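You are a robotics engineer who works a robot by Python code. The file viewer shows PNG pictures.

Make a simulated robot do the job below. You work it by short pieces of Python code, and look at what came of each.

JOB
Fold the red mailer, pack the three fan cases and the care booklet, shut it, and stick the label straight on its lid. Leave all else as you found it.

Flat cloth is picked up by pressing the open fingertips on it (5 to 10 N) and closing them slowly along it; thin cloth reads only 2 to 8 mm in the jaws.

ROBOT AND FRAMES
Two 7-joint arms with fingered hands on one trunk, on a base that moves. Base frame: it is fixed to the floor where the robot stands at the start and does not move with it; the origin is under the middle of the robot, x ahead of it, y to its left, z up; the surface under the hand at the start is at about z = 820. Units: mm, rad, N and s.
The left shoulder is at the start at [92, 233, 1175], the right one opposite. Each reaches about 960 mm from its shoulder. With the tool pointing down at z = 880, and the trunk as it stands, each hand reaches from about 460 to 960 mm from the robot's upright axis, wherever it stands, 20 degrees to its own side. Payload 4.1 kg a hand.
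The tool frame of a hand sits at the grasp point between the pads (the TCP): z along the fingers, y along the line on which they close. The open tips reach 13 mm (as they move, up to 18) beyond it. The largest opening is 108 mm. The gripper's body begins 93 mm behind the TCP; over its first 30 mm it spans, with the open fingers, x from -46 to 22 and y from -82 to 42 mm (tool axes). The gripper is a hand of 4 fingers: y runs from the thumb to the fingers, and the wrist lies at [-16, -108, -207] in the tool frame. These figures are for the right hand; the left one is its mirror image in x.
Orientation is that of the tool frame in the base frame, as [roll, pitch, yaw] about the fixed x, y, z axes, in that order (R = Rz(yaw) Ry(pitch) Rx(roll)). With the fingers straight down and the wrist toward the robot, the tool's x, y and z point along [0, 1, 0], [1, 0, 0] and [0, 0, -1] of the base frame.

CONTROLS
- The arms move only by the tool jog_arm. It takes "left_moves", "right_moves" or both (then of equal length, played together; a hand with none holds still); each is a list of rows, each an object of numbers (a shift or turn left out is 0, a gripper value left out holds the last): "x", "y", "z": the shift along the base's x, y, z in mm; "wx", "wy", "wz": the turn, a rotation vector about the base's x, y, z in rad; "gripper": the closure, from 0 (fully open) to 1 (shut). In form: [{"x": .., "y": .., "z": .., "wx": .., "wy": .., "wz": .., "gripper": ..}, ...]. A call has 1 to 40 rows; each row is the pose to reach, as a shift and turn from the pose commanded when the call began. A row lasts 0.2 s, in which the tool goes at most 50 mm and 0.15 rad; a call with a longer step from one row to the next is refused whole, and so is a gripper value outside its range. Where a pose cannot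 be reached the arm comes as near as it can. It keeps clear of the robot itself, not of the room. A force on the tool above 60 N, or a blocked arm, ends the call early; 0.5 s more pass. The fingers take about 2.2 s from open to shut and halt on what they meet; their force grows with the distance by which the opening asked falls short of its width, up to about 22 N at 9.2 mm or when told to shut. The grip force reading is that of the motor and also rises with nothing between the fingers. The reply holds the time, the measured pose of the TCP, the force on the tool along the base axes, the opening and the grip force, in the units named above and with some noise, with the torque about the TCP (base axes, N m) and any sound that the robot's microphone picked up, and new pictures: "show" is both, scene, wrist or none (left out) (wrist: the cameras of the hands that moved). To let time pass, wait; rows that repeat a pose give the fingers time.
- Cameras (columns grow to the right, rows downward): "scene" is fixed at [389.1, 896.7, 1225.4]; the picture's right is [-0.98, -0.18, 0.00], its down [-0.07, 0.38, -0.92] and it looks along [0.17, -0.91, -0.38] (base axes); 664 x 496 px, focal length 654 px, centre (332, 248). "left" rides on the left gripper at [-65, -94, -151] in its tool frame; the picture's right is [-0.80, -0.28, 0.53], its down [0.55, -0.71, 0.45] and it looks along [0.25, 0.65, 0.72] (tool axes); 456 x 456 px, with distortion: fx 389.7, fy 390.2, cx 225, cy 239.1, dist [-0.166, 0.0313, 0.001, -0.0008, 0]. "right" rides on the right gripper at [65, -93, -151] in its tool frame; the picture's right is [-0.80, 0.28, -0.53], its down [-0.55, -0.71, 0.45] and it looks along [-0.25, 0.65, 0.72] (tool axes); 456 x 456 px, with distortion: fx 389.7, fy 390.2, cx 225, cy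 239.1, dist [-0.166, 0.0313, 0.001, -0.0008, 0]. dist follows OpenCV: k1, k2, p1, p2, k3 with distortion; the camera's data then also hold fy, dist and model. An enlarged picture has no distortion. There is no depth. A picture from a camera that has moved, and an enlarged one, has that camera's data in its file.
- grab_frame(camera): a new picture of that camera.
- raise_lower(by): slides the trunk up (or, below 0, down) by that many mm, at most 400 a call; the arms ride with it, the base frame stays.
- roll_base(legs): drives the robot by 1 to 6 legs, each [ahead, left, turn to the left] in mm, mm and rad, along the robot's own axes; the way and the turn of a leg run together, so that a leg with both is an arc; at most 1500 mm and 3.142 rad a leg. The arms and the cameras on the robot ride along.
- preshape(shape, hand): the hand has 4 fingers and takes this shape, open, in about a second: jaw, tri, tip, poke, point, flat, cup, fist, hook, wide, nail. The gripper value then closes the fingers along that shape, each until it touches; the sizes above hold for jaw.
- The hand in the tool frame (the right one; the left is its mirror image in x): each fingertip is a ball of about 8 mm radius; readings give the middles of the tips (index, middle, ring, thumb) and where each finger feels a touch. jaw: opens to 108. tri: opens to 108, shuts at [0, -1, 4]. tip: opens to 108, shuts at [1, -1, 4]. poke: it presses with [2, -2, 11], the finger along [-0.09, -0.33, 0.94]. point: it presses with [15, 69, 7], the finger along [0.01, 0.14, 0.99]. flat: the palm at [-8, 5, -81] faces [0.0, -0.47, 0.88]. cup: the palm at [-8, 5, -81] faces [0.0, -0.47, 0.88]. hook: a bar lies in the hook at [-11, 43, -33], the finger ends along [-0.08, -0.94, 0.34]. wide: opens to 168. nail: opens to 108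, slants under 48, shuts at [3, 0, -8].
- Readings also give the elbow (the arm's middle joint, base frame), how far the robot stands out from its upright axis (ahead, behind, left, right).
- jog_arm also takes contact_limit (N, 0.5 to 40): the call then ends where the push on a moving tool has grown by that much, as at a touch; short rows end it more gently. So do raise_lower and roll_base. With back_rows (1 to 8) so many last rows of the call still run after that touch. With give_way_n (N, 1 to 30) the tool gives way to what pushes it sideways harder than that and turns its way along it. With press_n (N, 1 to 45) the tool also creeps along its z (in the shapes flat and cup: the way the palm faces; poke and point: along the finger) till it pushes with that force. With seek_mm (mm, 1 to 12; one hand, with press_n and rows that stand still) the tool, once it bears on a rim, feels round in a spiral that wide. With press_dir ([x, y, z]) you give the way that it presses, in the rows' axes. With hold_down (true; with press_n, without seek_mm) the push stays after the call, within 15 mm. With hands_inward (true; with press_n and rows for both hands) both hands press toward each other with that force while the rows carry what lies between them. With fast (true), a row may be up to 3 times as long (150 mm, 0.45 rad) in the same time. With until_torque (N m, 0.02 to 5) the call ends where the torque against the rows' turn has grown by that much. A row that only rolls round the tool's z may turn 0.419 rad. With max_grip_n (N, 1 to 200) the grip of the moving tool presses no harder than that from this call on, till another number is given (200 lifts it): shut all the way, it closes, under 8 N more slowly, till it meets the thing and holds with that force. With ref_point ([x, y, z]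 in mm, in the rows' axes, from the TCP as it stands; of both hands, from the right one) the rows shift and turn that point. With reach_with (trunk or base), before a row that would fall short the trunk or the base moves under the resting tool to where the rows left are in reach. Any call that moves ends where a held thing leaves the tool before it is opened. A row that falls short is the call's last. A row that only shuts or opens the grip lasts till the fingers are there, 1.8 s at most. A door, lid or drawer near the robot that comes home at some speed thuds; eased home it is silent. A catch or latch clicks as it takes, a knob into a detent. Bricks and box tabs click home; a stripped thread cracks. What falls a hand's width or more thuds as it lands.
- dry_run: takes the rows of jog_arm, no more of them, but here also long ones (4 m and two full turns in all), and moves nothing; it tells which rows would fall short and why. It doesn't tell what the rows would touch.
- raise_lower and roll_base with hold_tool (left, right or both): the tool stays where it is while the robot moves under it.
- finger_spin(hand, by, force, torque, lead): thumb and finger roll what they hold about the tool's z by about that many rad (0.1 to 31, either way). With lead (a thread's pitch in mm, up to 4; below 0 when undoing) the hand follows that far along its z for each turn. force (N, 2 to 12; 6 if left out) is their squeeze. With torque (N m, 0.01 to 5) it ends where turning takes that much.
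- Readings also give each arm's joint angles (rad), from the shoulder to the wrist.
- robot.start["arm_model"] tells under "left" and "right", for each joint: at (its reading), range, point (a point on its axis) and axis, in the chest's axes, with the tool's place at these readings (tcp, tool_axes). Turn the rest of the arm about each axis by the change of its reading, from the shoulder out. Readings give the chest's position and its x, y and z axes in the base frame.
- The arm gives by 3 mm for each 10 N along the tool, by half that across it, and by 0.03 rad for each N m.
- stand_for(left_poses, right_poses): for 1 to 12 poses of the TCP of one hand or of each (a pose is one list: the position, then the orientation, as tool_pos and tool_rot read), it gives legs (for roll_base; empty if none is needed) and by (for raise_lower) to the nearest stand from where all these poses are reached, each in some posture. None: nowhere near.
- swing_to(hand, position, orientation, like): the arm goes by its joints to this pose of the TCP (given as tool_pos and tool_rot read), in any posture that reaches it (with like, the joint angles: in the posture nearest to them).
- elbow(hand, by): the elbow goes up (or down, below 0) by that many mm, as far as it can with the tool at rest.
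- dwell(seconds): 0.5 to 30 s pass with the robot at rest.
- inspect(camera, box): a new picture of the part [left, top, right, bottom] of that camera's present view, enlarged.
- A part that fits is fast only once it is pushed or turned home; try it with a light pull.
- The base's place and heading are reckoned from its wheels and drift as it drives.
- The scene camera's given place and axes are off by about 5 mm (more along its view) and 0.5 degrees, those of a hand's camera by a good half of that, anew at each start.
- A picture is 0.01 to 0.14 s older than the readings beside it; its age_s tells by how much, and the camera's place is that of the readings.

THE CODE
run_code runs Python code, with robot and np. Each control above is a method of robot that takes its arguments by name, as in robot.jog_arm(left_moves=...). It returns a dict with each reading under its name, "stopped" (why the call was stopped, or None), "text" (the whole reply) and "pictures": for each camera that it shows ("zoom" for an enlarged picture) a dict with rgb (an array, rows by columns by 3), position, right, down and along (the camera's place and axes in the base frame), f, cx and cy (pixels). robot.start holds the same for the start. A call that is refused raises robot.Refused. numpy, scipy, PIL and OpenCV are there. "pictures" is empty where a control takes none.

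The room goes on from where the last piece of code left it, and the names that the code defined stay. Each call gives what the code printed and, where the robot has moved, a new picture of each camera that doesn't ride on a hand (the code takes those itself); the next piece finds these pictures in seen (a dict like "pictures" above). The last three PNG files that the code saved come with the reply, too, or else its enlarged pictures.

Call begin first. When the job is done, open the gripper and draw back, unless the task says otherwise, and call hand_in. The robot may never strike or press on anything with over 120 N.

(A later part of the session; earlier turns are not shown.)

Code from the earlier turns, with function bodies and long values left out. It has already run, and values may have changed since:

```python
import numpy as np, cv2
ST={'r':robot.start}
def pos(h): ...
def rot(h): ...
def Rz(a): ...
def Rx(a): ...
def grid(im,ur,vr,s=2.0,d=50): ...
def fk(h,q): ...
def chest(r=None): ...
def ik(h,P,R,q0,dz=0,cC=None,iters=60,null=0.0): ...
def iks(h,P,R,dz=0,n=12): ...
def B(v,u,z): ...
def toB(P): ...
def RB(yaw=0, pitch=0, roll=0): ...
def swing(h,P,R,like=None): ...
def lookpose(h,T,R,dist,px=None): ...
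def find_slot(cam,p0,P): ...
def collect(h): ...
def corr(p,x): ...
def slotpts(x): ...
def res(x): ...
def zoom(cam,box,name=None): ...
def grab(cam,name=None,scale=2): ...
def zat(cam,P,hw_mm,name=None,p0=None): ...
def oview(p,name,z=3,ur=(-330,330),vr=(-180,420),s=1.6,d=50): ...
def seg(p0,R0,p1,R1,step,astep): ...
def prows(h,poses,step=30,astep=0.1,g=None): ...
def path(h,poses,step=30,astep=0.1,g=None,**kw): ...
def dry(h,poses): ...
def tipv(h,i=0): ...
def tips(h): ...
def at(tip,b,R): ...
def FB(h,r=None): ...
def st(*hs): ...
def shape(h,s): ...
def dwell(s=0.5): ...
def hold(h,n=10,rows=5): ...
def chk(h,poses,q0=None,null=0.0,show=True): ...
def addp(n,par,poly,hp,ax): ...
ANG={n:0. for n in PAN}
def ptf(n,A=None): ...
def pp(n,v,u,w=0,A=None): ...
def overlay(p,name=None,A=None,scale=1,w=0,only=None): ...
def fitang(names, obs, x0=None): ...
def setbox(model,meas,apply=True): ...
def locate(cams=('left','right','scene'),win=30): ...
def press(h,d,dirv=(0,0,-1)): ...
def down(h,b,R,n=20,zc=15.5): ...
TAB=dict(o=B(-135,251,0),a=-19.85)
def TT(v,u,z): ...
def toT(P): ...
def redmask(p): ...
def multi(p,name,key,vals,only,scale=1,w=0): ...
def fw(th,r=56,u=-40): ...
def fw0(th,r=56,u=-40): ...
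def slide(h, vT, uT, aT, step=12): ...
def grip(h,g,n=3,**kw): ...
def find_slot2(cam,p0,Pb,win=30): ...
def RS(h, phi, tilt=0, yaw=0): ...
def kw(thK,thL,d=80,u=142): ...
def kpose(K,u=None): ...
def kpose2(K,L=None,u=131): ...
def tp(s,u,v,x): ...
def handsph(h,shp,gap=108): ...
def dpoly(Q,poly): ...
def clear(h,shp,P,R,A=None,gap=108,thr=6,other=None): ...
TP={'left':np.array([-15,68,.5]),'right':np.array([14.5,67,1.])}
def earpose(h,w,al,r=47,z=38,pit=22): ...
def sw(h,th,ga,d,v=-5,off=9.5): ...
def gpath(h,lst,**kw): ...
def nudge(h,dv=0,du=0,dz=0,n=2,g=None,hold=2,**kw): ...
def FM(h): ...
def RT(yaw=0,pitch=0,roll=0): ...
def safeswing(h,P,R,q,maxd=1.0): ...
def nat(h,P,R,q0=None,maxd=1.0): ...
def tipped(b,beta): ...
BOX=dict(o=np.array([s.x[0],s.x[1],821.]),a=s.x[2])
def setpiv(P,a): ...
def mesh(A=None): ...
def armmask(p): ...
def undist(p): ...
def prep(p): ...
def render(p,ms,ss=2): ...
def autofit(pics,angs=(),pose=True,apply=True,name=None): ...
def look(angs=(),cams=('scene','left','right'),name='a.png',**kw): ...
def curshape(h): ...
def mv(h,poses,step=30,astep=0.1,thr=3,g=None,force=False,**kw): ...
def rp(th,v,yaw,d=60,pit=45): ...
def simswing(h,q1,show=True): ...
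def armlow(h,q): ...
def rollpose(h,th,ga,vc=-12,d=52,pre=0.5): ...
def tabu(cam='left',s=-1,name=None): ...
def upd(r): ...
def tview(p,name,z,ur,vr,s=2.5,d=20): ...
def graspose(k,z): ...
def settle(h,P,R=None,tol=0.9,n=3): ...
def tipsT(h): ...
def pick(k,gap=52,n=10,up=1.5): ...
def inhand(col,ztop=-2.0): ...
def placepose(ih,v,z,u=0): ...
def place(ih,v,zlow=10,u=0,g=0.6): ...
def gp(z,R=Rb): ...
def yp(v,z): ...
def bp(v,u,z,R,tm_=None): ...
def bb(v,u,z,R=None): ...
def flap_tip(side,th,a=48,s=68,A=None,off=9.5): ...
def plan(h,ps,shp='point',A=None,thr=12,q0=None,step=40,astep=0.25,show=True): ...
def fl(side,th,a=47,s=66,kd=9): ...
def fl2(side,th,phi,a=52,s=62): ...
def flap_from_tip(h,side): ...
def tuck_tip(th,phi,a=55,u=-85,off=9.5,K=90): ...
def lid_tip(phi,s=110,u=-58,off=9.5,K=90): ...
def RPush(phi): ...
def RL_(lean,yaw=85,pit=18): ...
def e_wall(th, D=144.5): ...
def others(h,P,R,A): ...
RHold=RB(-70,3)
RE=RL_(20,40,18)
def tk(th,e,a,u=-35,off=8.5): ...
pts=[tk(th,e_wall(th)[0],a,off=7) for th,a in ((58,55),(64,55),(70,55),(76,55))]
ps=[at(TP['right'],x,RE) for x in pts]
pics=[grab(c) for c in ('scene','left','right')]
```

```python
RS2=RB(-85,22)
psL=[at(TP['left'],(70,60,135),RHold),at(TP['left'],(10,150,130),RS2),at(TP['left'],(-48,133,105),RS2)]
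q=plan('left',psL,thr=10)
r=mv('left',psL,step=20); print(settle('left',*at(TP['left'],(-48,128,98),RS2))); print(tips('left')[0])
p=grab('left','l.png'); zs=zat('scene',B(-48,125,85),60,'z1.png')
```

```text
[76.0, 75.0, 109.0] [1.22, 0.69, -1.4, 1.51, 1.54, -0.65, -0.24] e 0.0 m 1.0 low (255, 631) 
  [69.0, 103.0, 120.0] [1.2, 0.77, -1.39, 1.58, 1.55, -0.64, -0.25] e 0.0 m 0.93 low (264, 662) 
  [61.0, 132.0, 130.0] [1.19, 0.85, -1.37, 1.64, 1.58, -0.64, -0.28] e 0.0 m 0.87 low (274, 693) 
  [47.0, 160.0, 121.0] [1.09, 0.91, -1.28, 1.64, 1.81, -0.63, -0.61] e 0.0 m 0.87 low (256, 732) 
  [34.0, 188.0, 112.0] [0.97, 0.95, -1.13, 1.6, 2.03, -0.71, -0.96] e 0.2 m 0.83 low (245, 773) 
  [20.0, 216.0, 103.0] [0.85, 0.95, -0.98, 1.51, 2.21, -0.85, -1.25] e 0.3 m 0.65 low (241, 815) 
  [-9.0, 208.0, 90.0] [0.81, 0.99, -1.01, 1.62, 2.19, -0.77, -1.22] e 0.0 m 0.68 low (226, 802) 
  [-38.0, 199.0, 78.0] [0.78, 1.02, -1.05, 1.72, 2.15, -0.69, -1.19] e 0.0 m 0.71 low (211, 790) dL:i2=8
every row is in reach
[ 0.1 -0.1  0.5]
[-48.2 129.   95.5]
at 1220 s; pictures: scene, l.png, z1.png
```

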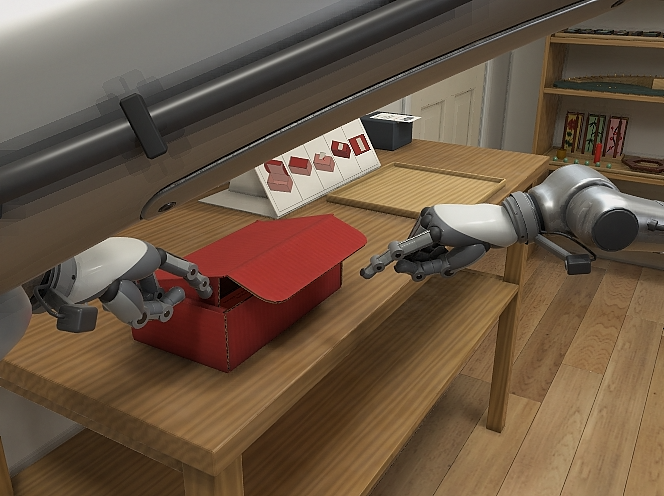

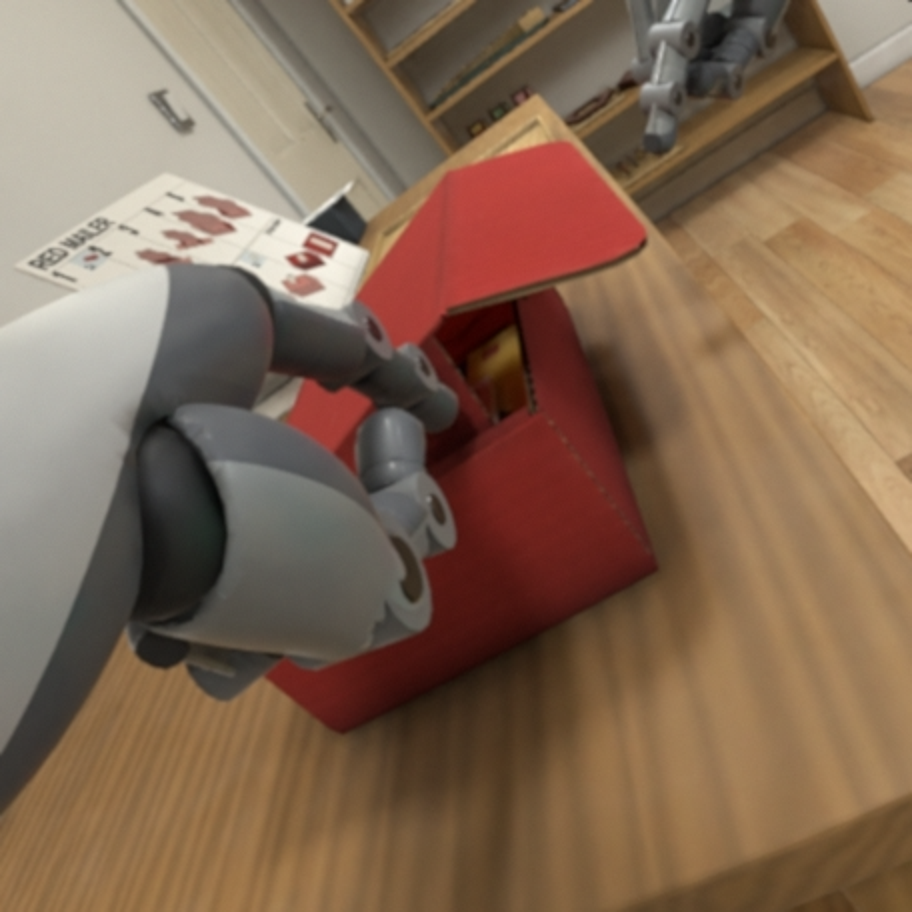

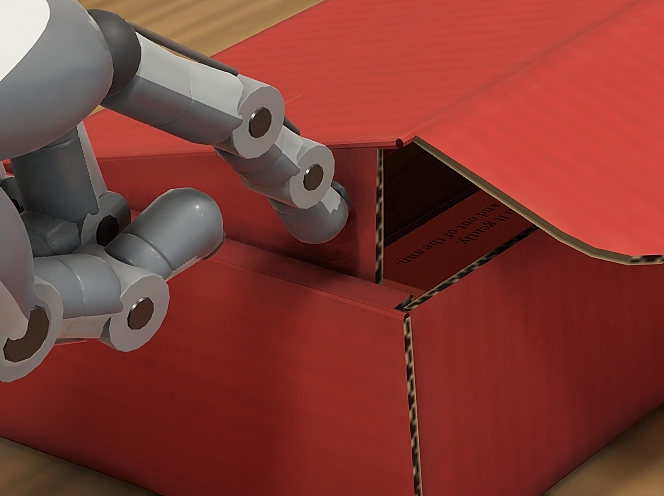

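```python
r=path('left',[at(TP['left'],(-48,127.5,76),RS2)],step=2,contact_limit=2.5); print(r['stopped'] is not None,tips('left')[0])
r=press('left',2); print(FM('left'),tips('left')[0])
RU=RB(5,52)
def edge(e,th=32,u=0): return pp('tuck',284.3+67.5,u,0,{'K':90,'lid':90-e,'tuck':th})
print([edge(e).round(0).tolist() for e in (15.5,25,35,45,55)])
fd=Rz(BOX['a']).T@RU@np.array([0,0.14,0.99]); print(fd)
def under(e,th=32,u=0,ins=17,gap=0): return edge(e,th,u)+fd*ins+np.array([-0.5,0,-0.87])*(12+gap)
ps=[at(TP['right'],(-165,-10,62),RU),at(TP['right'],under(15.5,gap=6),RU),at(TP['right'],under(30),RU),at(TP['right'],under(52),RU)]
q=plan('right',ps,thr=8)
```

```text
True [-48.4 129.7  80.8]
[-0.1  0.7  2.8] [-48.1 129.3  79.6]
[[-127.0, 0.0, 93.0], [-121.0, 0.0, 126.0], [-110.0, 0.0, 158.0], [-92.0, 0.0, 189.0], [-70.0, 0.0, 215.0]]
[ 0.9  0.1 -0.5]
  [-197.0, -66.0, 33.0] [-0.51, 0.17, -0.53, 2.16, 0.02, -0.29, -0.27] e 0.3 m 0.35 low (197, 299) 
  [-201.0, -48.0, 21.0] [-0.61, -0.04, -0.51, 2.04, -0.03, -0.05, -0.32] e 0.3 m 0.36 low (211, 345) 
  [-205.0, -29.0, 9.0] [-0.69, -0.23, -0.49, 1.9, -0.03, 0.2, -0.37] e 0.3 m 0.18 low (229, 399) 
  [-183.0, -23.0, 12.0] [-0.64, -0.26, -0.47, 1.88, -0.03, 0.16, -0.38] e 0.0 m 0.14 low (207, 389) 
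  [-161.0, -17.0, 15.0] [-0.59, -0.29, -0.45, 1.86, -0.03, 0.13, -0.39] e 0.0 m 0.11 low (186, 381) tuck:i2=4 tuck:i1=4
  [-154.0, -17.0, 43.0] [-0.6, -0.32, -0.47, 1.93, -0.06, 0.05, -0.39] e 0.0 m 0.09 low (185, 378) tuck:i2=-8 tuck:i1=3
  [-147.0, -17.0, 70.0] [-0.6, -0.34, -0.48, 2.0, -0.09, -0.02, -0.38] e 0.0 m 0.06 low (187, 376) 
  [-128.0, -17.0, 103.0] [-0.56, -0.38, -0.48, 2.06, -0.12, -0.13, -0.38] e 0.0 m 0.02 low (184, 371) 
  [-109.0, -17.0, 135.0] [-0.5, -0.4, -0.48, 2.1, -0.23, -0.23, -0.29] e 4.7 m 0.0 low (190, 368) 
every row is in reach
at 1224 s; pictures: scene
```

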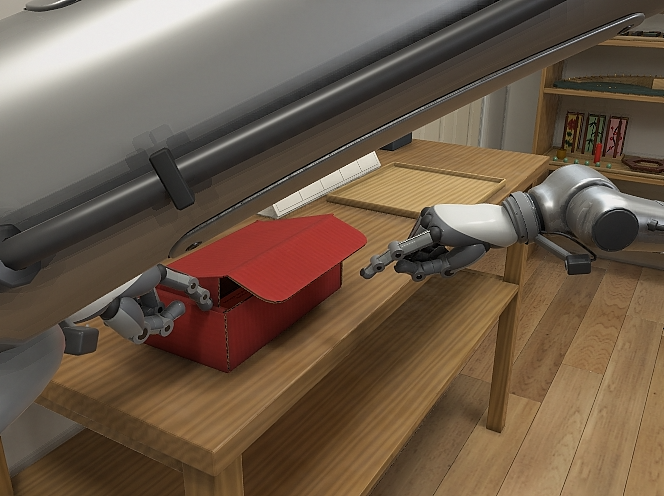

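```python
r=upd(robot.elbow(hand='right',by=110)); st('right')
RU=RB(0,50); fd=Rz(BOX['a']).T@RU@np.array([0,0.14,0.99])
ps=[at(TP['right'],(-165,0,62),RU),at(TP['right'],under(15.5,gap=6,u=10),RU),at(TP['right'],under(30,u=10),RU),at(TP['right'],under(52,u=10),RU)]
q=plan('right',ps,thr=8)
```

```text
right tcpB [-191.   -87.    46.5] F_B [-0.5 -0.7  0.6] gap 103.8 gf 0.1 elbB [-504.1 -488.5  247. ] q [0.13, 0.97, -1.19, 2.08, -1.06, -0.59, 1.5]
  t 1225.5  [] ['left_touch: [[-15.2, 68.0, 6.6], -, -, -]']
  [-197.0, -63.0, 34.0] [0.01, 0.79, -1.14, 1.99, -1.24, -0.74, 1.61] e 0.1 m 0.53 low (220, 345) 
  [-202.0, -39.0, 22.0] [-0.07, 0.6, -1.11, 1.87, -1.43, -0.9, 1.73] e 0.1 m 0.65 low (231, 379) 
  [-208.0, -15.0, 10.0] [-0.12, 0.42, -1.1, 1.72, -1.59, -1.07, 1.87] e 0.1 m 0.8 low (240, 414) 
  [-187.0, -10.0, 13.0] [-0.09, 0.4, -1.08, 1.7, -1.55, -1.05, 1.85] e 0.0 m 0.8 low (219, 402) 
  [-165.0, -5.0, 16.0] [-0.05, 0.37, -1.06, 1.68, -1.52, -1.03, 1.83] e 0.0 m 0.77 low (199, 390) tuck:i2=4 tuck:i1=4
  [-158.0, -5.0, 44.0] [-0.05, 0.37, -1.04, 1.76, -1.47, -1.02, 1.73] e 0.0 m 0.76 low (201, 390) tuck:i2=-8 tuck:i1=3
  [-151.0, -5.0, 71.0] [-0.05, 0.36, -1.03, 1.83, -1.41, -1.01, 1.63] e 0.0 m 0.68 low (206, 388) 
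  [-132.0, -5.0, 104.0] [-0.02, 0.34, -0.99, 1.9, -1.32, -1.01, 1.51] e 0.0 m 0.61 low (206, 379) 
  [-112.0, -5.0, 136.0] [0.02, 0.32, -0.96, 1.96, -1.23, -1.01, 1.38] e 0.0 m 0.55 low (212, 368) 
every row is in reach
at 1226 s; pictures: scene
```

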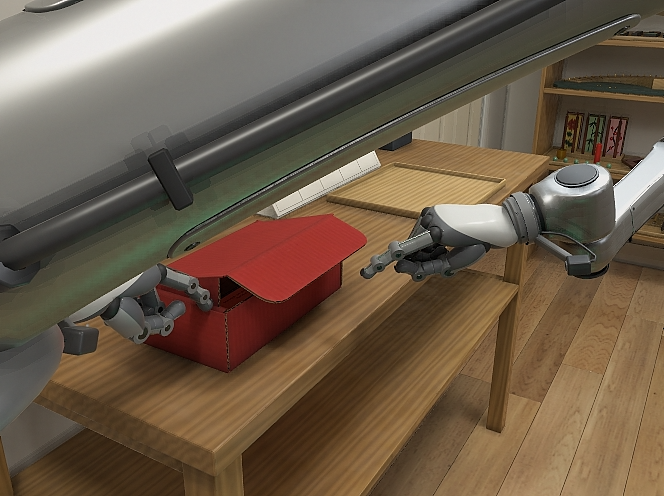

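```python
r=mv('right',ps[:2],step=12,astep=0.07,thr=1); print(settle('right',*ps[1]))
pl=[at(TP['right'],under(e,u=10),RU) for e in (15.5,22,29,36,43,50)]
r=path('right',pl+[pl[-1]]*2,step=5,contact_limit=4); st(); print(tips('right')[0],FM('right'),FM('left'))
ANG.update(lid=40,tuck=30)
pics=[grab(c) for c in ('scene','left','right')]
print(autofit(pics,('lid','tuck'),pose=False,name='a.png'))
```

```text
[0.  2.1 0.3]
left tcpB [-38.9 194.8  52.1] F_B [0.9 1.3 2.4] gap 0.0 gf 0.1 elbB [-300.7  556.6  335.1] q [0.73, 0.97, -1.02, 1.68, 2.12, -0.7, -1.22]
right tcpB [-117.1   -2.5  131. ] F_B [ 0.5  0.1 -0.2] gap 0.0 gf 0.0 elbB [-529.9 -288.1  107.1] q [0.03, 0.33, -1.0, 1.96, -1.24, -1.04, 1.4]
  t 1237.6  [] ['left_touch: [[-15.0, 68.7, 6.0], -, -, -]', 'right_touch: [[14.7, 73.5, -20.2], -, -, -]']
[-73.4  12.3 182.7] [-0.6 -0.4 -0.5] [0.5 0.5 2.3]
fit dv,du [0. 0.] rot 0.0 {'lid': 41.0, 'tuck': 32.1} rms 0.367
{'lid': np.float64(41.01128296424124), 'tuck': np.float64(32.12849769145414)}
at 1238 s; pictures: scene, a.png
```

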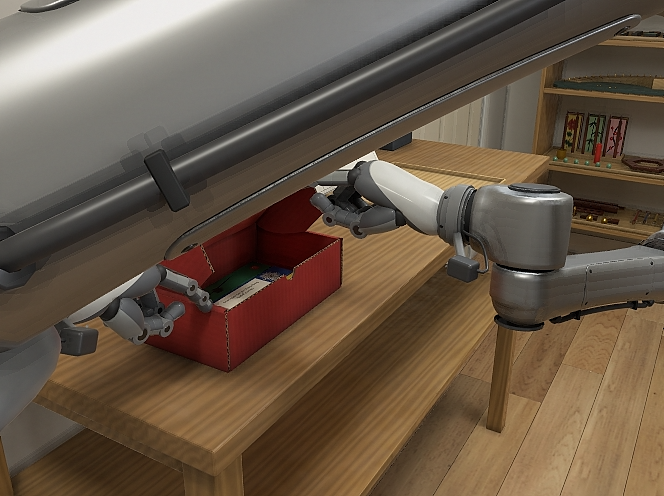

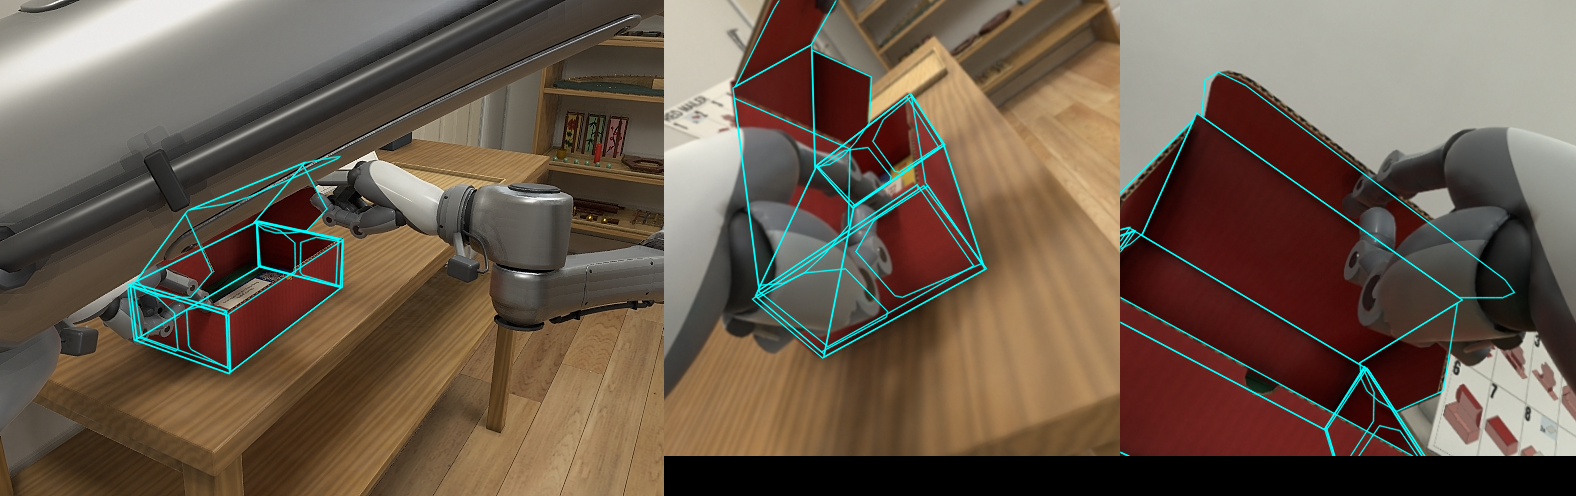

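```python
pl=[at(TP['right'],under(e,u=10),RU) for e in (43,36,29,22)]
r=path('right',pl+[pl[-1]]*2,step=6); st('right')
ANG.update(lid=57,tuck=32)
pics=[grab(c) for c in ('scene','left','right')]
print(autofit(pics,('lid','tuck'),pose=False));print(autofit(pics,('lid','tuck'),pose=False,name='a.png'))
```

```text
right tcpB [-158.7   -6.2   44.4] F_B [ 0.  -0.4  0.7] gap 103.6 gf 0.0 elbB [-560.2 -310.   116.5] q [-0.05, 0.38, -1.06, 1.77, -1.47, -1.03, 1.72]
  t 1242.5  [] ['left_touch: [[-15.3, 72.1, 6.1], -, -, -]']
fit dv,du [0. 0.] rot 0.0 {'lid': 57.9, 'tuck': 28.5} rms 0.379
{'lid': np.float64(57.87140262659738), 'tuck': np.float64(28.45346596115338)}
fit dv,du [0. 0.] rot 0.0 {'lid': 57.9, 'tuck': 28.5} rms 0.379
{'lid': np.float64(57.86970079783834), 'tuck': np.float64(28.451340707708553)}
at 1242 s; pictures: scene, a.png
```

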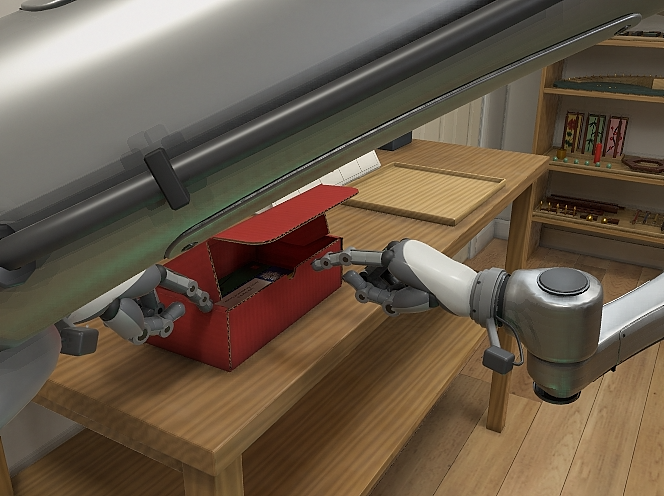

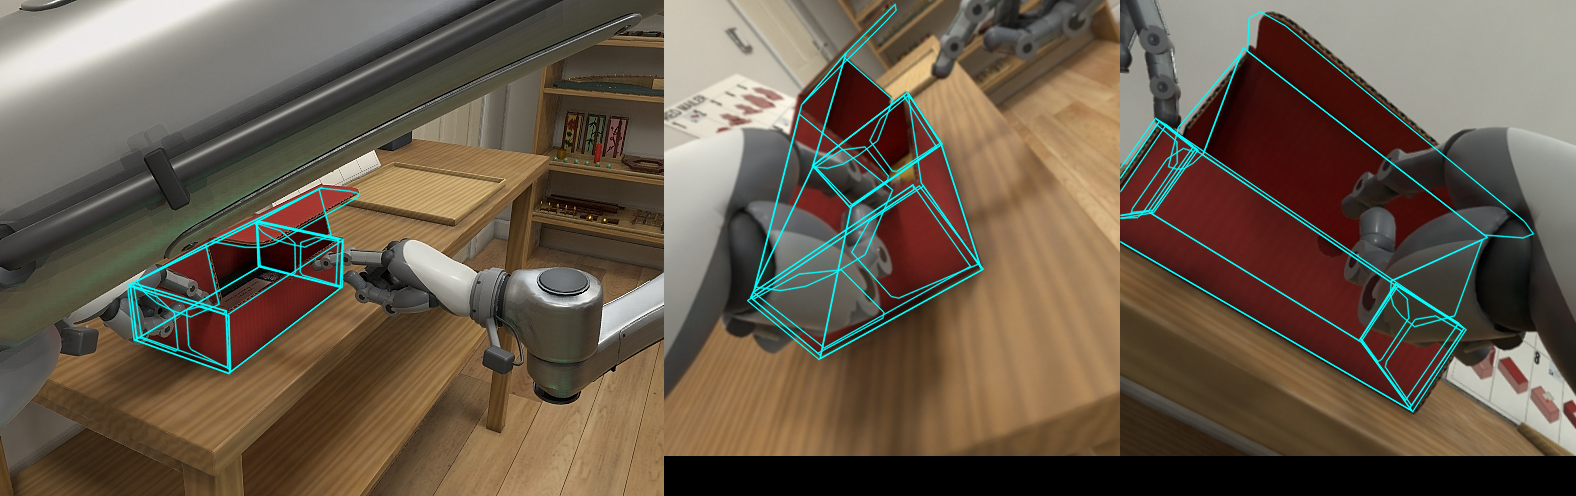

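```python
r=path('right',[at(TP['right'],(-175,0,95),RU),(B(-200,-30,150),RB(5,28))],step=20)
r=shape('right','jaw'); r=grip('right',0.0,2); TH=tipv('right',3); print(TH)
RSt=RB(-88,0)
psL=[at(TP['left'],(-48,135,100),RS2),at(TP['left'],(40,150,120),RB(-85,10)),at(TP['left'],(95,110,120),RSt),at(TP['left'],(95,-20,110),RSt),at(TP['left'],(92,-20,70),RSt)]
q=plan('left',psL,thr=8)
RT_=RB(5,28); q=np.array(ST['r']['right_joint angles'])
for th,e,a in ((32,32,52),(38,3,54),(62,5.5,53),(78,11,50),(90,21,46),(103,31,44),(103,22,42)):
    b=tk(th,e,a,-22,9.5); P,R=at(TH,b,RT_)
    q,er,m,pts=ik('right',P,R,q,null=0.0)
    print(th,e,b.round(0),np.round(q,2).tolist(),round(er,1),armlow('right',q),clear('right','jaw',P,R,{'lid':90-e,'tuck':th},108,9,other=('left','point',*psL[-1],100)))
```

```text
[ -7.2 -60.9   1.9]
  [-38.0, 201.0, 73.0] [0.75, 1.0, -1.02, 1.71, 2.12, -0.71, -1.18] e 0.0 m 0.74 low (208, 791) 
  [-9.0, 208.0, 84.0] [0.84, 0.98, -1.05, 1.64, 2.08, -0.76, -1.12] e 0.0 m 0.78 low (226, 790) 
  [20.0, 214.0, 95.0] [0.92, 0.95, -1.09, 1.56, 2.05, -0.82, -1.07] e 0.0 m 0.81 low (243, 789) 
  [49.0, 220.0, 107.0] [1.0, 0.91, -1.11, 1.47, 2.02, -0.89, -1.04] e 0.0 m 0.84 low (260, 788) 
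  [79.0, 201.0, 113.0] [1.1, 0.82, -1.16, 1.35, 1.97, -0.95, -1.01] e 0.1 m 0.89 low (265, 758) 
  [108.0, 181.0, 119.0] [1.19, 0.7, -1.2, 1.18, 1.93, -1.03, -1.01] e 0.1 m 0.93 low (272, 727) 
  [108.0, 149.0, 116.0] [1.2, 0.65, -1.21, 1.18, 1.91, -1.01, -0.96] e 0.0 m 0.96 low (266, 697) 
  [108.0, 116.0, 114.0] [1.22, 0.6, -1.23, 1.16, 1.89, -0.98, -0.92] e 0.0 m 0.98 low (263, 667) 
  [108.0, 84.0, 112.0] [1.24, 0.54, -1.24, 1.13, 1.87, -0.97, -0.89] e 0.0 m 0.94 low (260, 637) 
  [108.0, 51.0, 109.0] [1.25, 0.47, -1.25, 1.09, 1.85, -0.95, -0.86] e 0.0 m 0.87 low (258, 607) 
  [106.0, 51.0, 89.0] [1.23, 0.45, -1.25, 1.05, 1.85, -0.94, -0.89] e 0.0 m 0.85 low (238, 598) 
  [105.0, 51.0, 69.0] [1.21, 0.42, -1.26, 1.02, 1.84, -0.93, -0.92] e 0.0 m 0.83 low (218, 589) 
every row is in reach
32 32 [-98. -22. 158.] [0.3, 0.24, -0.79, 2.15, -0.43, -1.37, 0.81] 0.0 (217, 290) tuck:t2=-2
38 3 [-117.  -22.   59.] [0.13, 0.27, -0.84, 1.98, -0.59, -1.1, 0.95] 0.0 (189, 326) tuck:t2=-0
62 5.5 [-104.  -22.   49.] [0.15, 0.26, -0.83, 1.93, -0.58, -1.06, 0.97] 0.0 (175, 320) tuck:t2=0
78 11 [-93. -22.  59.] [0.18, 0.26, -0.82, 1.93, -0.55, -1.08, 0.96] 0.0 (180, 313) tuck:t2=1
90 21 [-84. -22.  85.] [0.23, 0.26, -0.8, 1.97, -0.5, -1.14, 0.91] 0.0 (201, 303) F:t2=5 tuck:t2=1 tuck:t1=8
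103 31 [-70. -22. 108.] [0.28, 0.25, -0.78, 1.98, -0.45, -1.19, 0.88] 0.0 (207, 293) tuck:t2=1 tuck:t1=7
103 22 [-73. -22.  87.] [0.25, 0.25, -0.79, 1.95, -0.48, -1.14, 0.91] 0.0 (200, 298) F:t2=2 tuck:t2=1 tuck:t1=4
at 1247 s; pictures: scene
```

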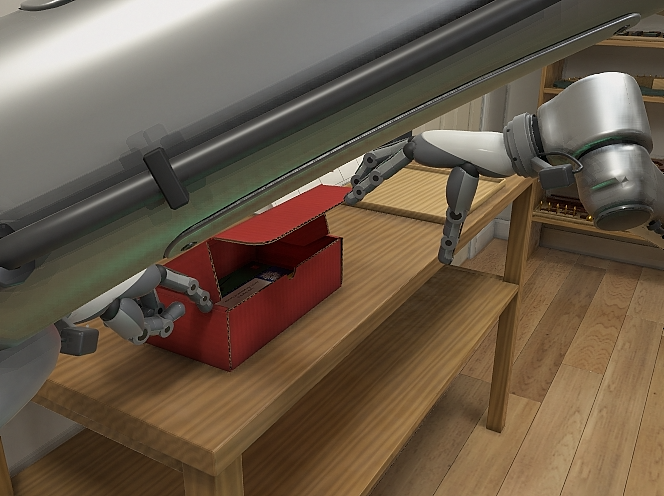

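```python
psL=psL[:3]+[at(TP['left'],(95,0,110),RSt),at(TP['left'],(92,0,69),RSt)]
r=path('left',psL[:1],step=8); r=mv('left',psL[1:],step=20); print(settle('left',*psL[-1])); st('left'); print(tips('left')[0])
ps=[(B(-170,-10,205),RT_),at(TH,tk(30,32,52,0,25),RT_)]
r=mv('right',ps,step=20); print(settle('right',*ps[-1])); print(tips('right')[3])
pics=[grab(c) for c in ('scene','left','right')]
print(autofit(pics,('lid','tuck'),pose=True));print(autofit(pics,('lid','tuck','K','F'),pose=True,name='a.png')); print(toT(BOX['o']),BOX['a']-TAB['a']); print(tips('left')[0])
```

```text
[-0.4 -1.7  0.2]
left tcpB [104.6  72.8  67.8] F_B [-0.7  1.4  1.1] gap 103.7 gf 0.1 elbB [-162.6  356.5  377.8] q [1.19, 0.48, -1.24, 1.08, 1.84, -0.93, -0.93]
  t 1253.7  [] []
[92.6  3.1 68.1]
[-0.3 -1.8  0.6]
[-97.6   1.8 174.8]
fit dv,du [ 0.9 -3.5] rot 0.23 {'lid': 57.2, 'tuck': 26.0} rms 0.264
{'lid': np.float64(57.22548698115575), 'tuck': np.float64(26.03309490401261)}
fit dv,du [ 2.  -0.2] rot -0.0 {'lid': 55.6, 'tuck': 26.3, 'K': 91.6, 'F': 92.6} rms 0.236
{'lid': np.float64(55.55631015802639), 'tuck': np.float64(26.319027125789727), 'K': np.float64(91.58561281695837), 'F': np.float64(92.60379452942551)}
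[ 147.3 -240.2    0. ] 0.8135671683599632
[89.4  5.6 67.3]
at 1259 s; pictures: scene, a.png
```

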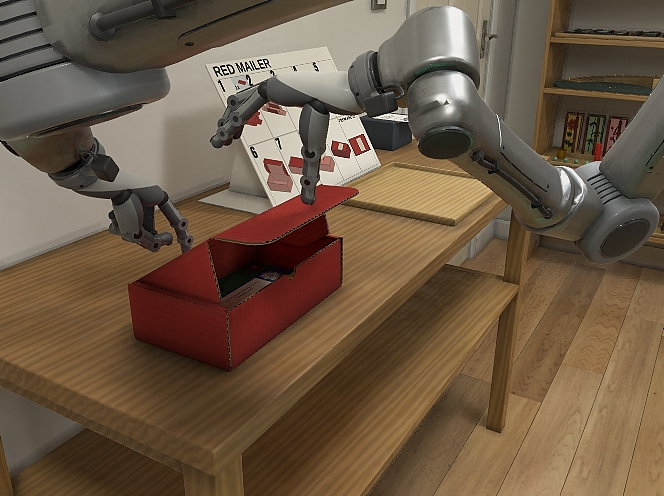

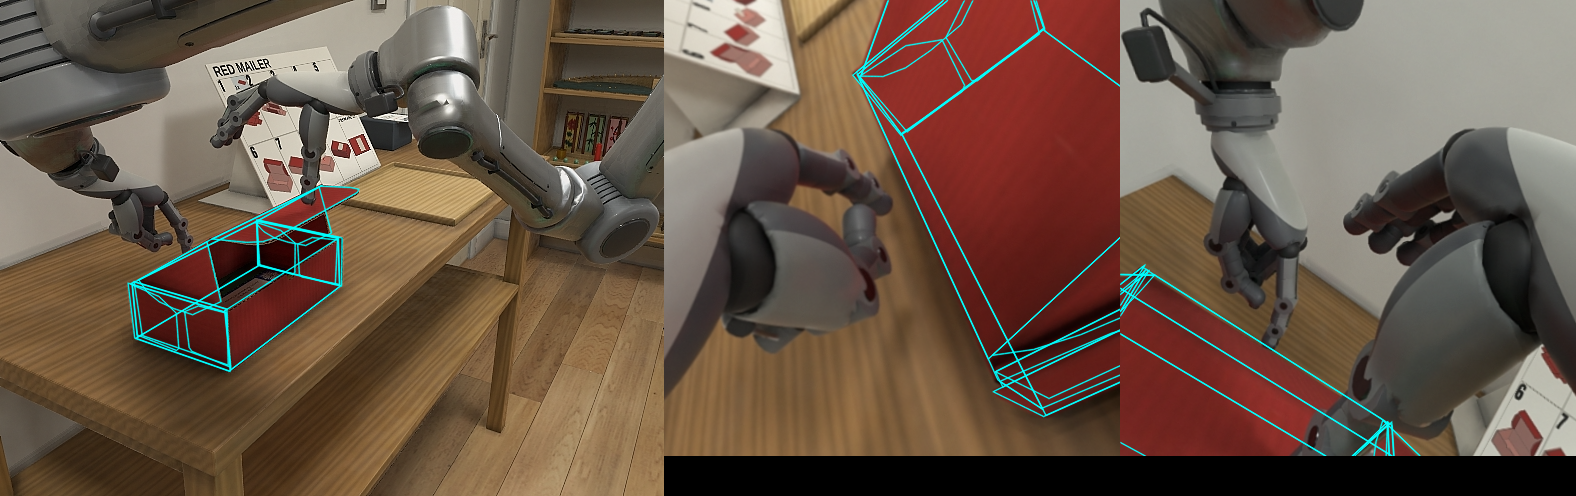

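```python
ANG.update(K=91,F=91.5,lid=56.2)
def tk(th,e,a,u=0,off=9.5): return pp('tuck',284.3+a,u,-off,{'K':91,'lid':89-e,'tuck':th})
def e_wall(th,vw=-71.5):
    for e in np.arange(0,40,0.1):
        R_,t=ptf('tuck',{'K':91,'lid':89-e,'tuck':th}); q_=(np.array([vw,0,75.5])-t)@R_
        if q_[2]>=1.5: return e,q_[0]-284.3
print([(th,np.round(e_wall(th),1).tolist()) for th in (40,55,65,72,80,85,90,95,100)])
r=path('left',[at(TP['left'],(80,0,69),RSt)],step=3); print(settle('left',*at(TP['left'],(80,0,69),RSt)),tips('left')[0])
pts=[tk(28,32,52),tk(30,22,52),tk(32,12,52),tk(35,4,53)]+[tk(th,e_wall(th)[0],a,off=8) for th,a in ((45,54),(55,54),(64,54),(72,53))]
print([x.round(0).tolist() for x in pts])
ps=[at(TH,x,RT_) for x in pts]
r=path('right',ps+[ps[-1]]*2,step=5,contact_limit=12); st(); print(tips('right')[3],FM('right'),FM('left'))
ANG.update(lid=84,tuck=68)
pics=[grab(c) for c in ('scene','left','right')]
print(autofit(pics,('lid','tuck'),pose=True,name='a.png')); print(toT(BOX['o']),BOX['a']-TAB['a'])
zs=zat('scene',B(-80,60,70),110,'z1.png')
```

```text
[(40, [2.0, 5.0]), (55, [2.9, 7.0]), (65, [3.9, 9.4]), (72, [5.1, 12.2]), (80, [7.6, 18.3]), (85, [10.3, 24.8]), (90, [14.4, 34.8]), (95, [20.3, 49.1]), (100, [27.6, 66.6])]
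[ 0.4  0.5 -0.5] [81.1  0.7 68.4]
[[-99.0, 0.0, 162.0], [-111.0, 0.0, 129.0], [-118.0, 0.0, 95.0], [-119.0, 0.0, 66.0], [-114.0, 0.0, 50.0], [-108.0, 0.0, 44.0], [-102.0, 0.0, 41.0], [-96.0, 0.0, 42.0]]
left tcpB [93.4 71.7 68.5] F_B [4.6 0.5 1.1] gap 103.7 gf 0.1 elbB [-167.6  367.3  376.2] q [1.18, 0.51, -1.26, 1.16, 1.8, -0.89, -0.85]
right tcpB [-46.9  10.3  72.8] F_B [-6.  -0.2  3. ] gap 102.0 gf 0.0 elbB [-452.1 -261.7  116.9] q [0.22, 0.27, -0.91, 1.88, -0.6, -1.11, 1.06]
  t 1269.2  [] ['left_touch: [[-19.1, 66.8, -1.8], -, -, -]', 'right_touch: [-, -, -, [-8.0, -58.0, 6.5]]']
[-99.8  -1.1  43.3] [-5.9  1.   3. ] [ 3.9  0.1 -0.3]
fit dv,du [4.5 1.3] rot -0.04 {'lid': 88.3, 'tuck': 52.1} rms 0.242
{'lid': np.float64(88.28439183079591), 'tuck': np.float64(52.127404506975)}
[ 151.8 -238.8    0. ] 0.7785550585127474
at 1273 s; pictures: scene, a.png, z1.png
```

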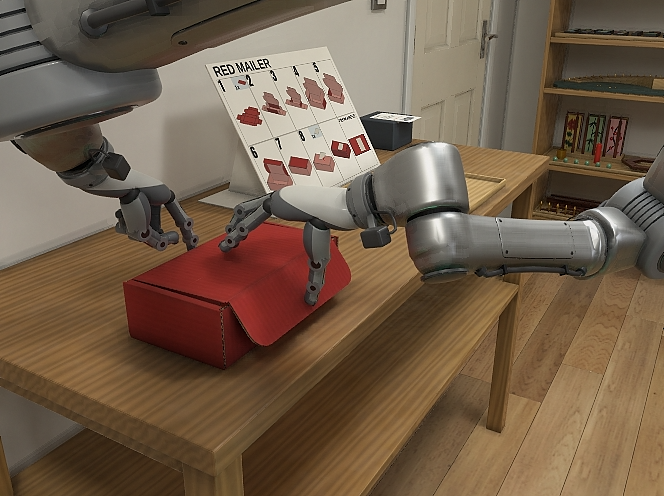

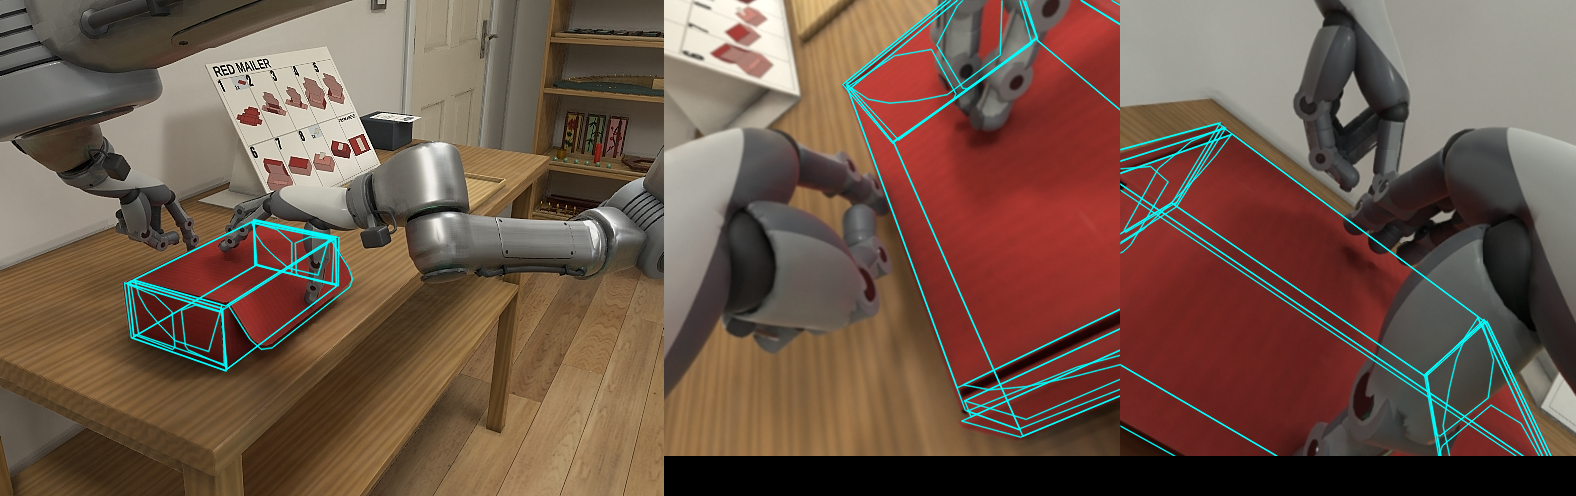

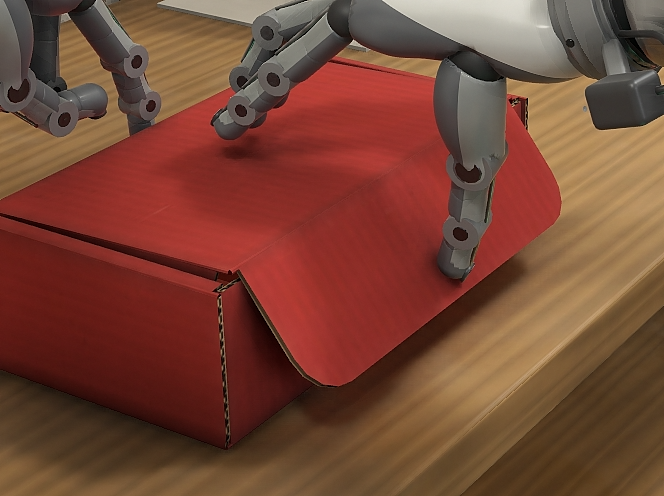

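```python
def thumb_to(pts,step=3,cl=10,cams=('scene','left','right'),guess=None):
    TH=tipv('right',3); ps=[at(TH,x,RT_) for x in pts]
    r=path('right',ps+[ps[-1]]*2,step=step,contact_limit=cl); print(r['stopped'],'thumb',tips('right')[3],'want',np.round(pts[-1],1),'FR',FM('right'),'FL',FM('left'))
    if guess: ANG.update(guess)
    pics=[grab(c) for c in cams]
    autofit(pics,('lid','tuck'),pose=True,name='a.png'); print(toT(BOX['o']),round(BOX['a']-TAB['a'],2),'e',round(180-ANG['K']-ANG['lid'],1),'thumb now',tips('right')[3])
    return zat('scene',B(-70,60,80),110,'z1.png')
pts=[tk(64,3.9,54,off=8.5),tk(72,5.5,52,off=8.5),tk(79,9,50,off=8.5),tk(85,14,47,off=8.5)]
print([x.round(0).tolist() for x in pts])
zs=thumb_to(pts,guess=dict(lid=78,tuck=82))
```

```text
[[-103.0, 0.0, 42.0], [-97.0, 0.0, 44.0], [-92.0, 0.0, 53.0], [-88.0, 0.0, 67.0]]
None thumb [-88.   -0.5  64.7] want [-87.9   0.   67. ] FR [-5.2  0.2  1.3] FL [7.  0.1 0.2]
fit dv,du [ 1.  -0.3] rot -0.43 {'lid': 87.8, 'tuck': 54.0} rms 0.171
[ 152.8 -239.1    0. ] 0.35 e 1.2 thumb now [-88.9  -0.8  64.7]
at 1278 s; pictures: scene, a.png, z1.png
```

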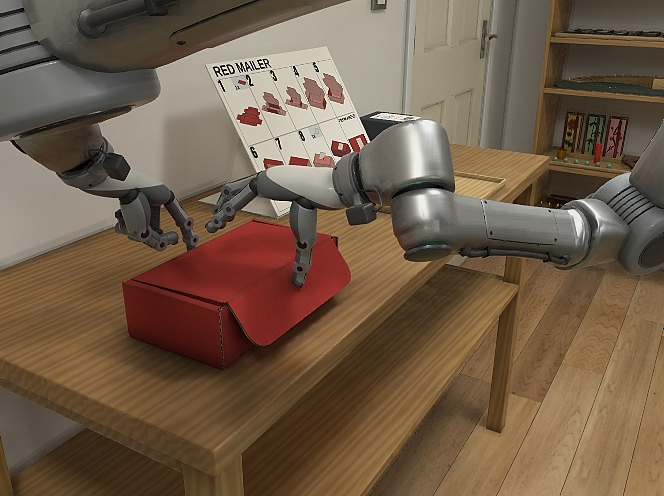

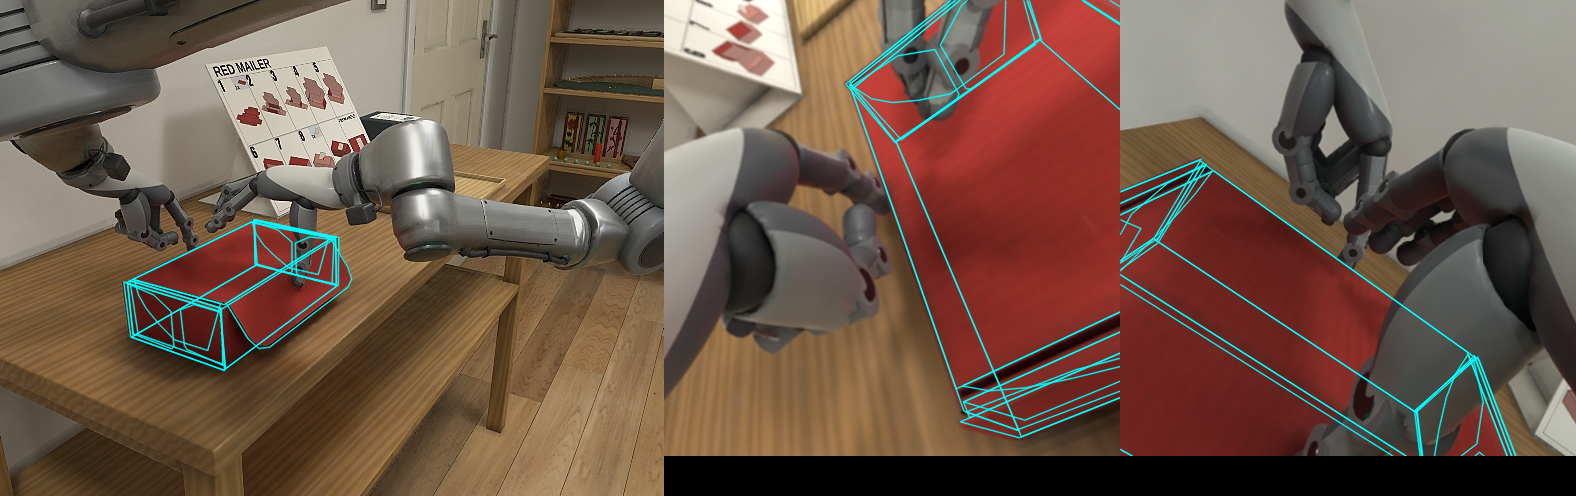

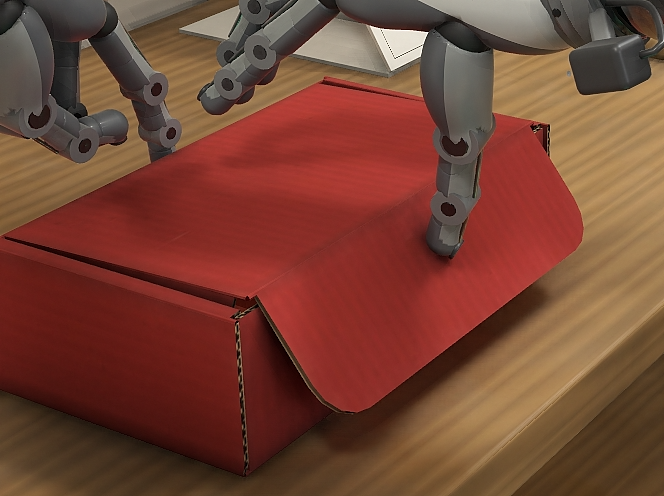

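```python
TH=tipv('right',3)
r=path('right',[at(TH,x,RT_) for x in ((-100,0,74),(-118,0,86),(-140,0,100),(-160,0,105))],step=5)
r=upd(robot.dwell(seconds=1)); ANG.update(lid=75,tuck=32)
pics=[grab(c) for c in ('scene','left','right')]
autofit(pics,('lid','tuck'),pose=True); autofit(pics,('lid','tuck'),pose=True,name='a.png'); print(toT(BOX['o']),BOX['a']-TAB['a'],ANG['lid'],ANG['tuck'],pp('tuck',351.8,0),tips('left')[0])
zs=zat('scene',B(-70,60,80),110,'z1.png')
```

```text
fit dv,du [-5.5  1.1] rot -0.4 {'lid': 75.0, 'tuck': 37.5} rms 0.154
fit dv,du [-0. -0.] rot -0.0 {'lid': 75.0, 'tuck': 37.5} rms 0.154
[ 147.3 -238.     0. ] -0.04744330912755501 75.00419286100842 37.54466347244854 [-126.4    0.    81.7] [81.   1.3 68. ]
at 1283 s; pictures: scene, a.png, z1.png
```

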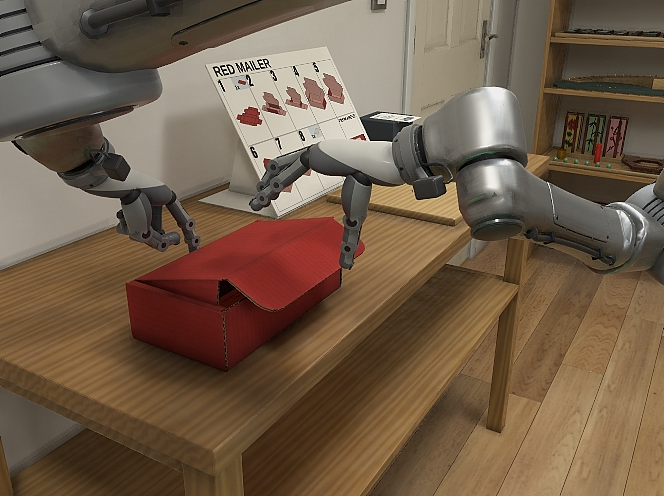

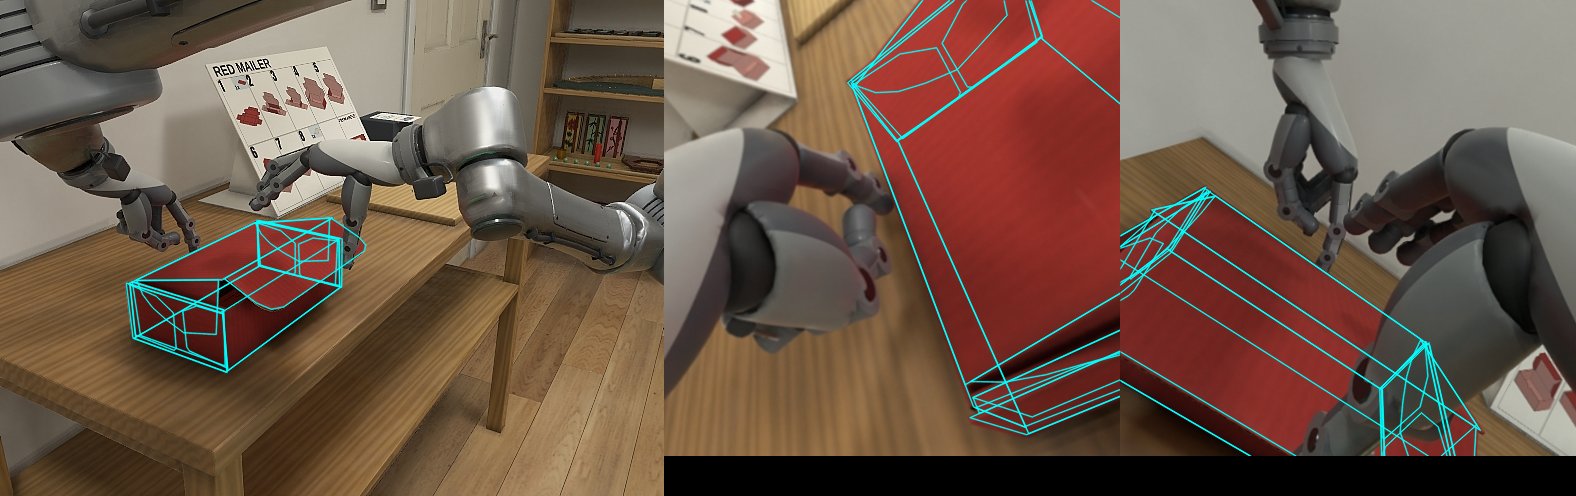

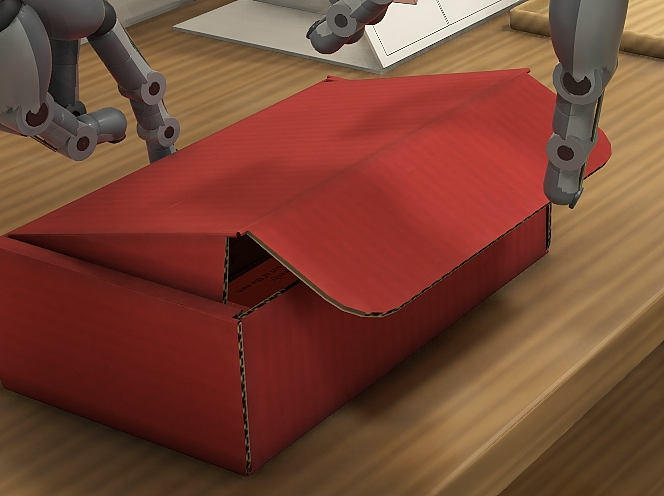

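```python
TH=tipv('right',3)
r=path('right',[at(TH,x,RT_) for x in ((-152,0,80),(-143,0,70))],step=6); print(settle('right',*at(TH,(-143,0,70),RT_)),tips('right')[3])
print(clear('right','jaw',*at(TH,(-100,0,75),RT_),{'lid':62,'tuck':80},108,9,other=('left','point',pos('left'),rot('left'),100)))
zs=thumb_to([(-133,0,70.5),(-108,0,75)],cl=12,guess=dict(lid=66,tuck=62))
```

```text
[-0.   0.1  0.5] [-142.9   -0.2   69.4]
tuck:t2=-1 tuck:t1=3
None thumb [-109.     0.7   74.2] want [-108    0   75] FR [-4.8 -0.4 -0.1] FL [ 4.6 -0.4 -0.4]
fit dv,du [ 6.6 -0.8] rot 0.85 {'lid': 67.3, 'tuck': 65.5} rms 0.155
[ 153.9 -238.9    0. ] 0.8 e 21.7 thumb now [-115.5    3.2   74.2]
at 1290 s; pictures: scene, a.png, z1.png
```

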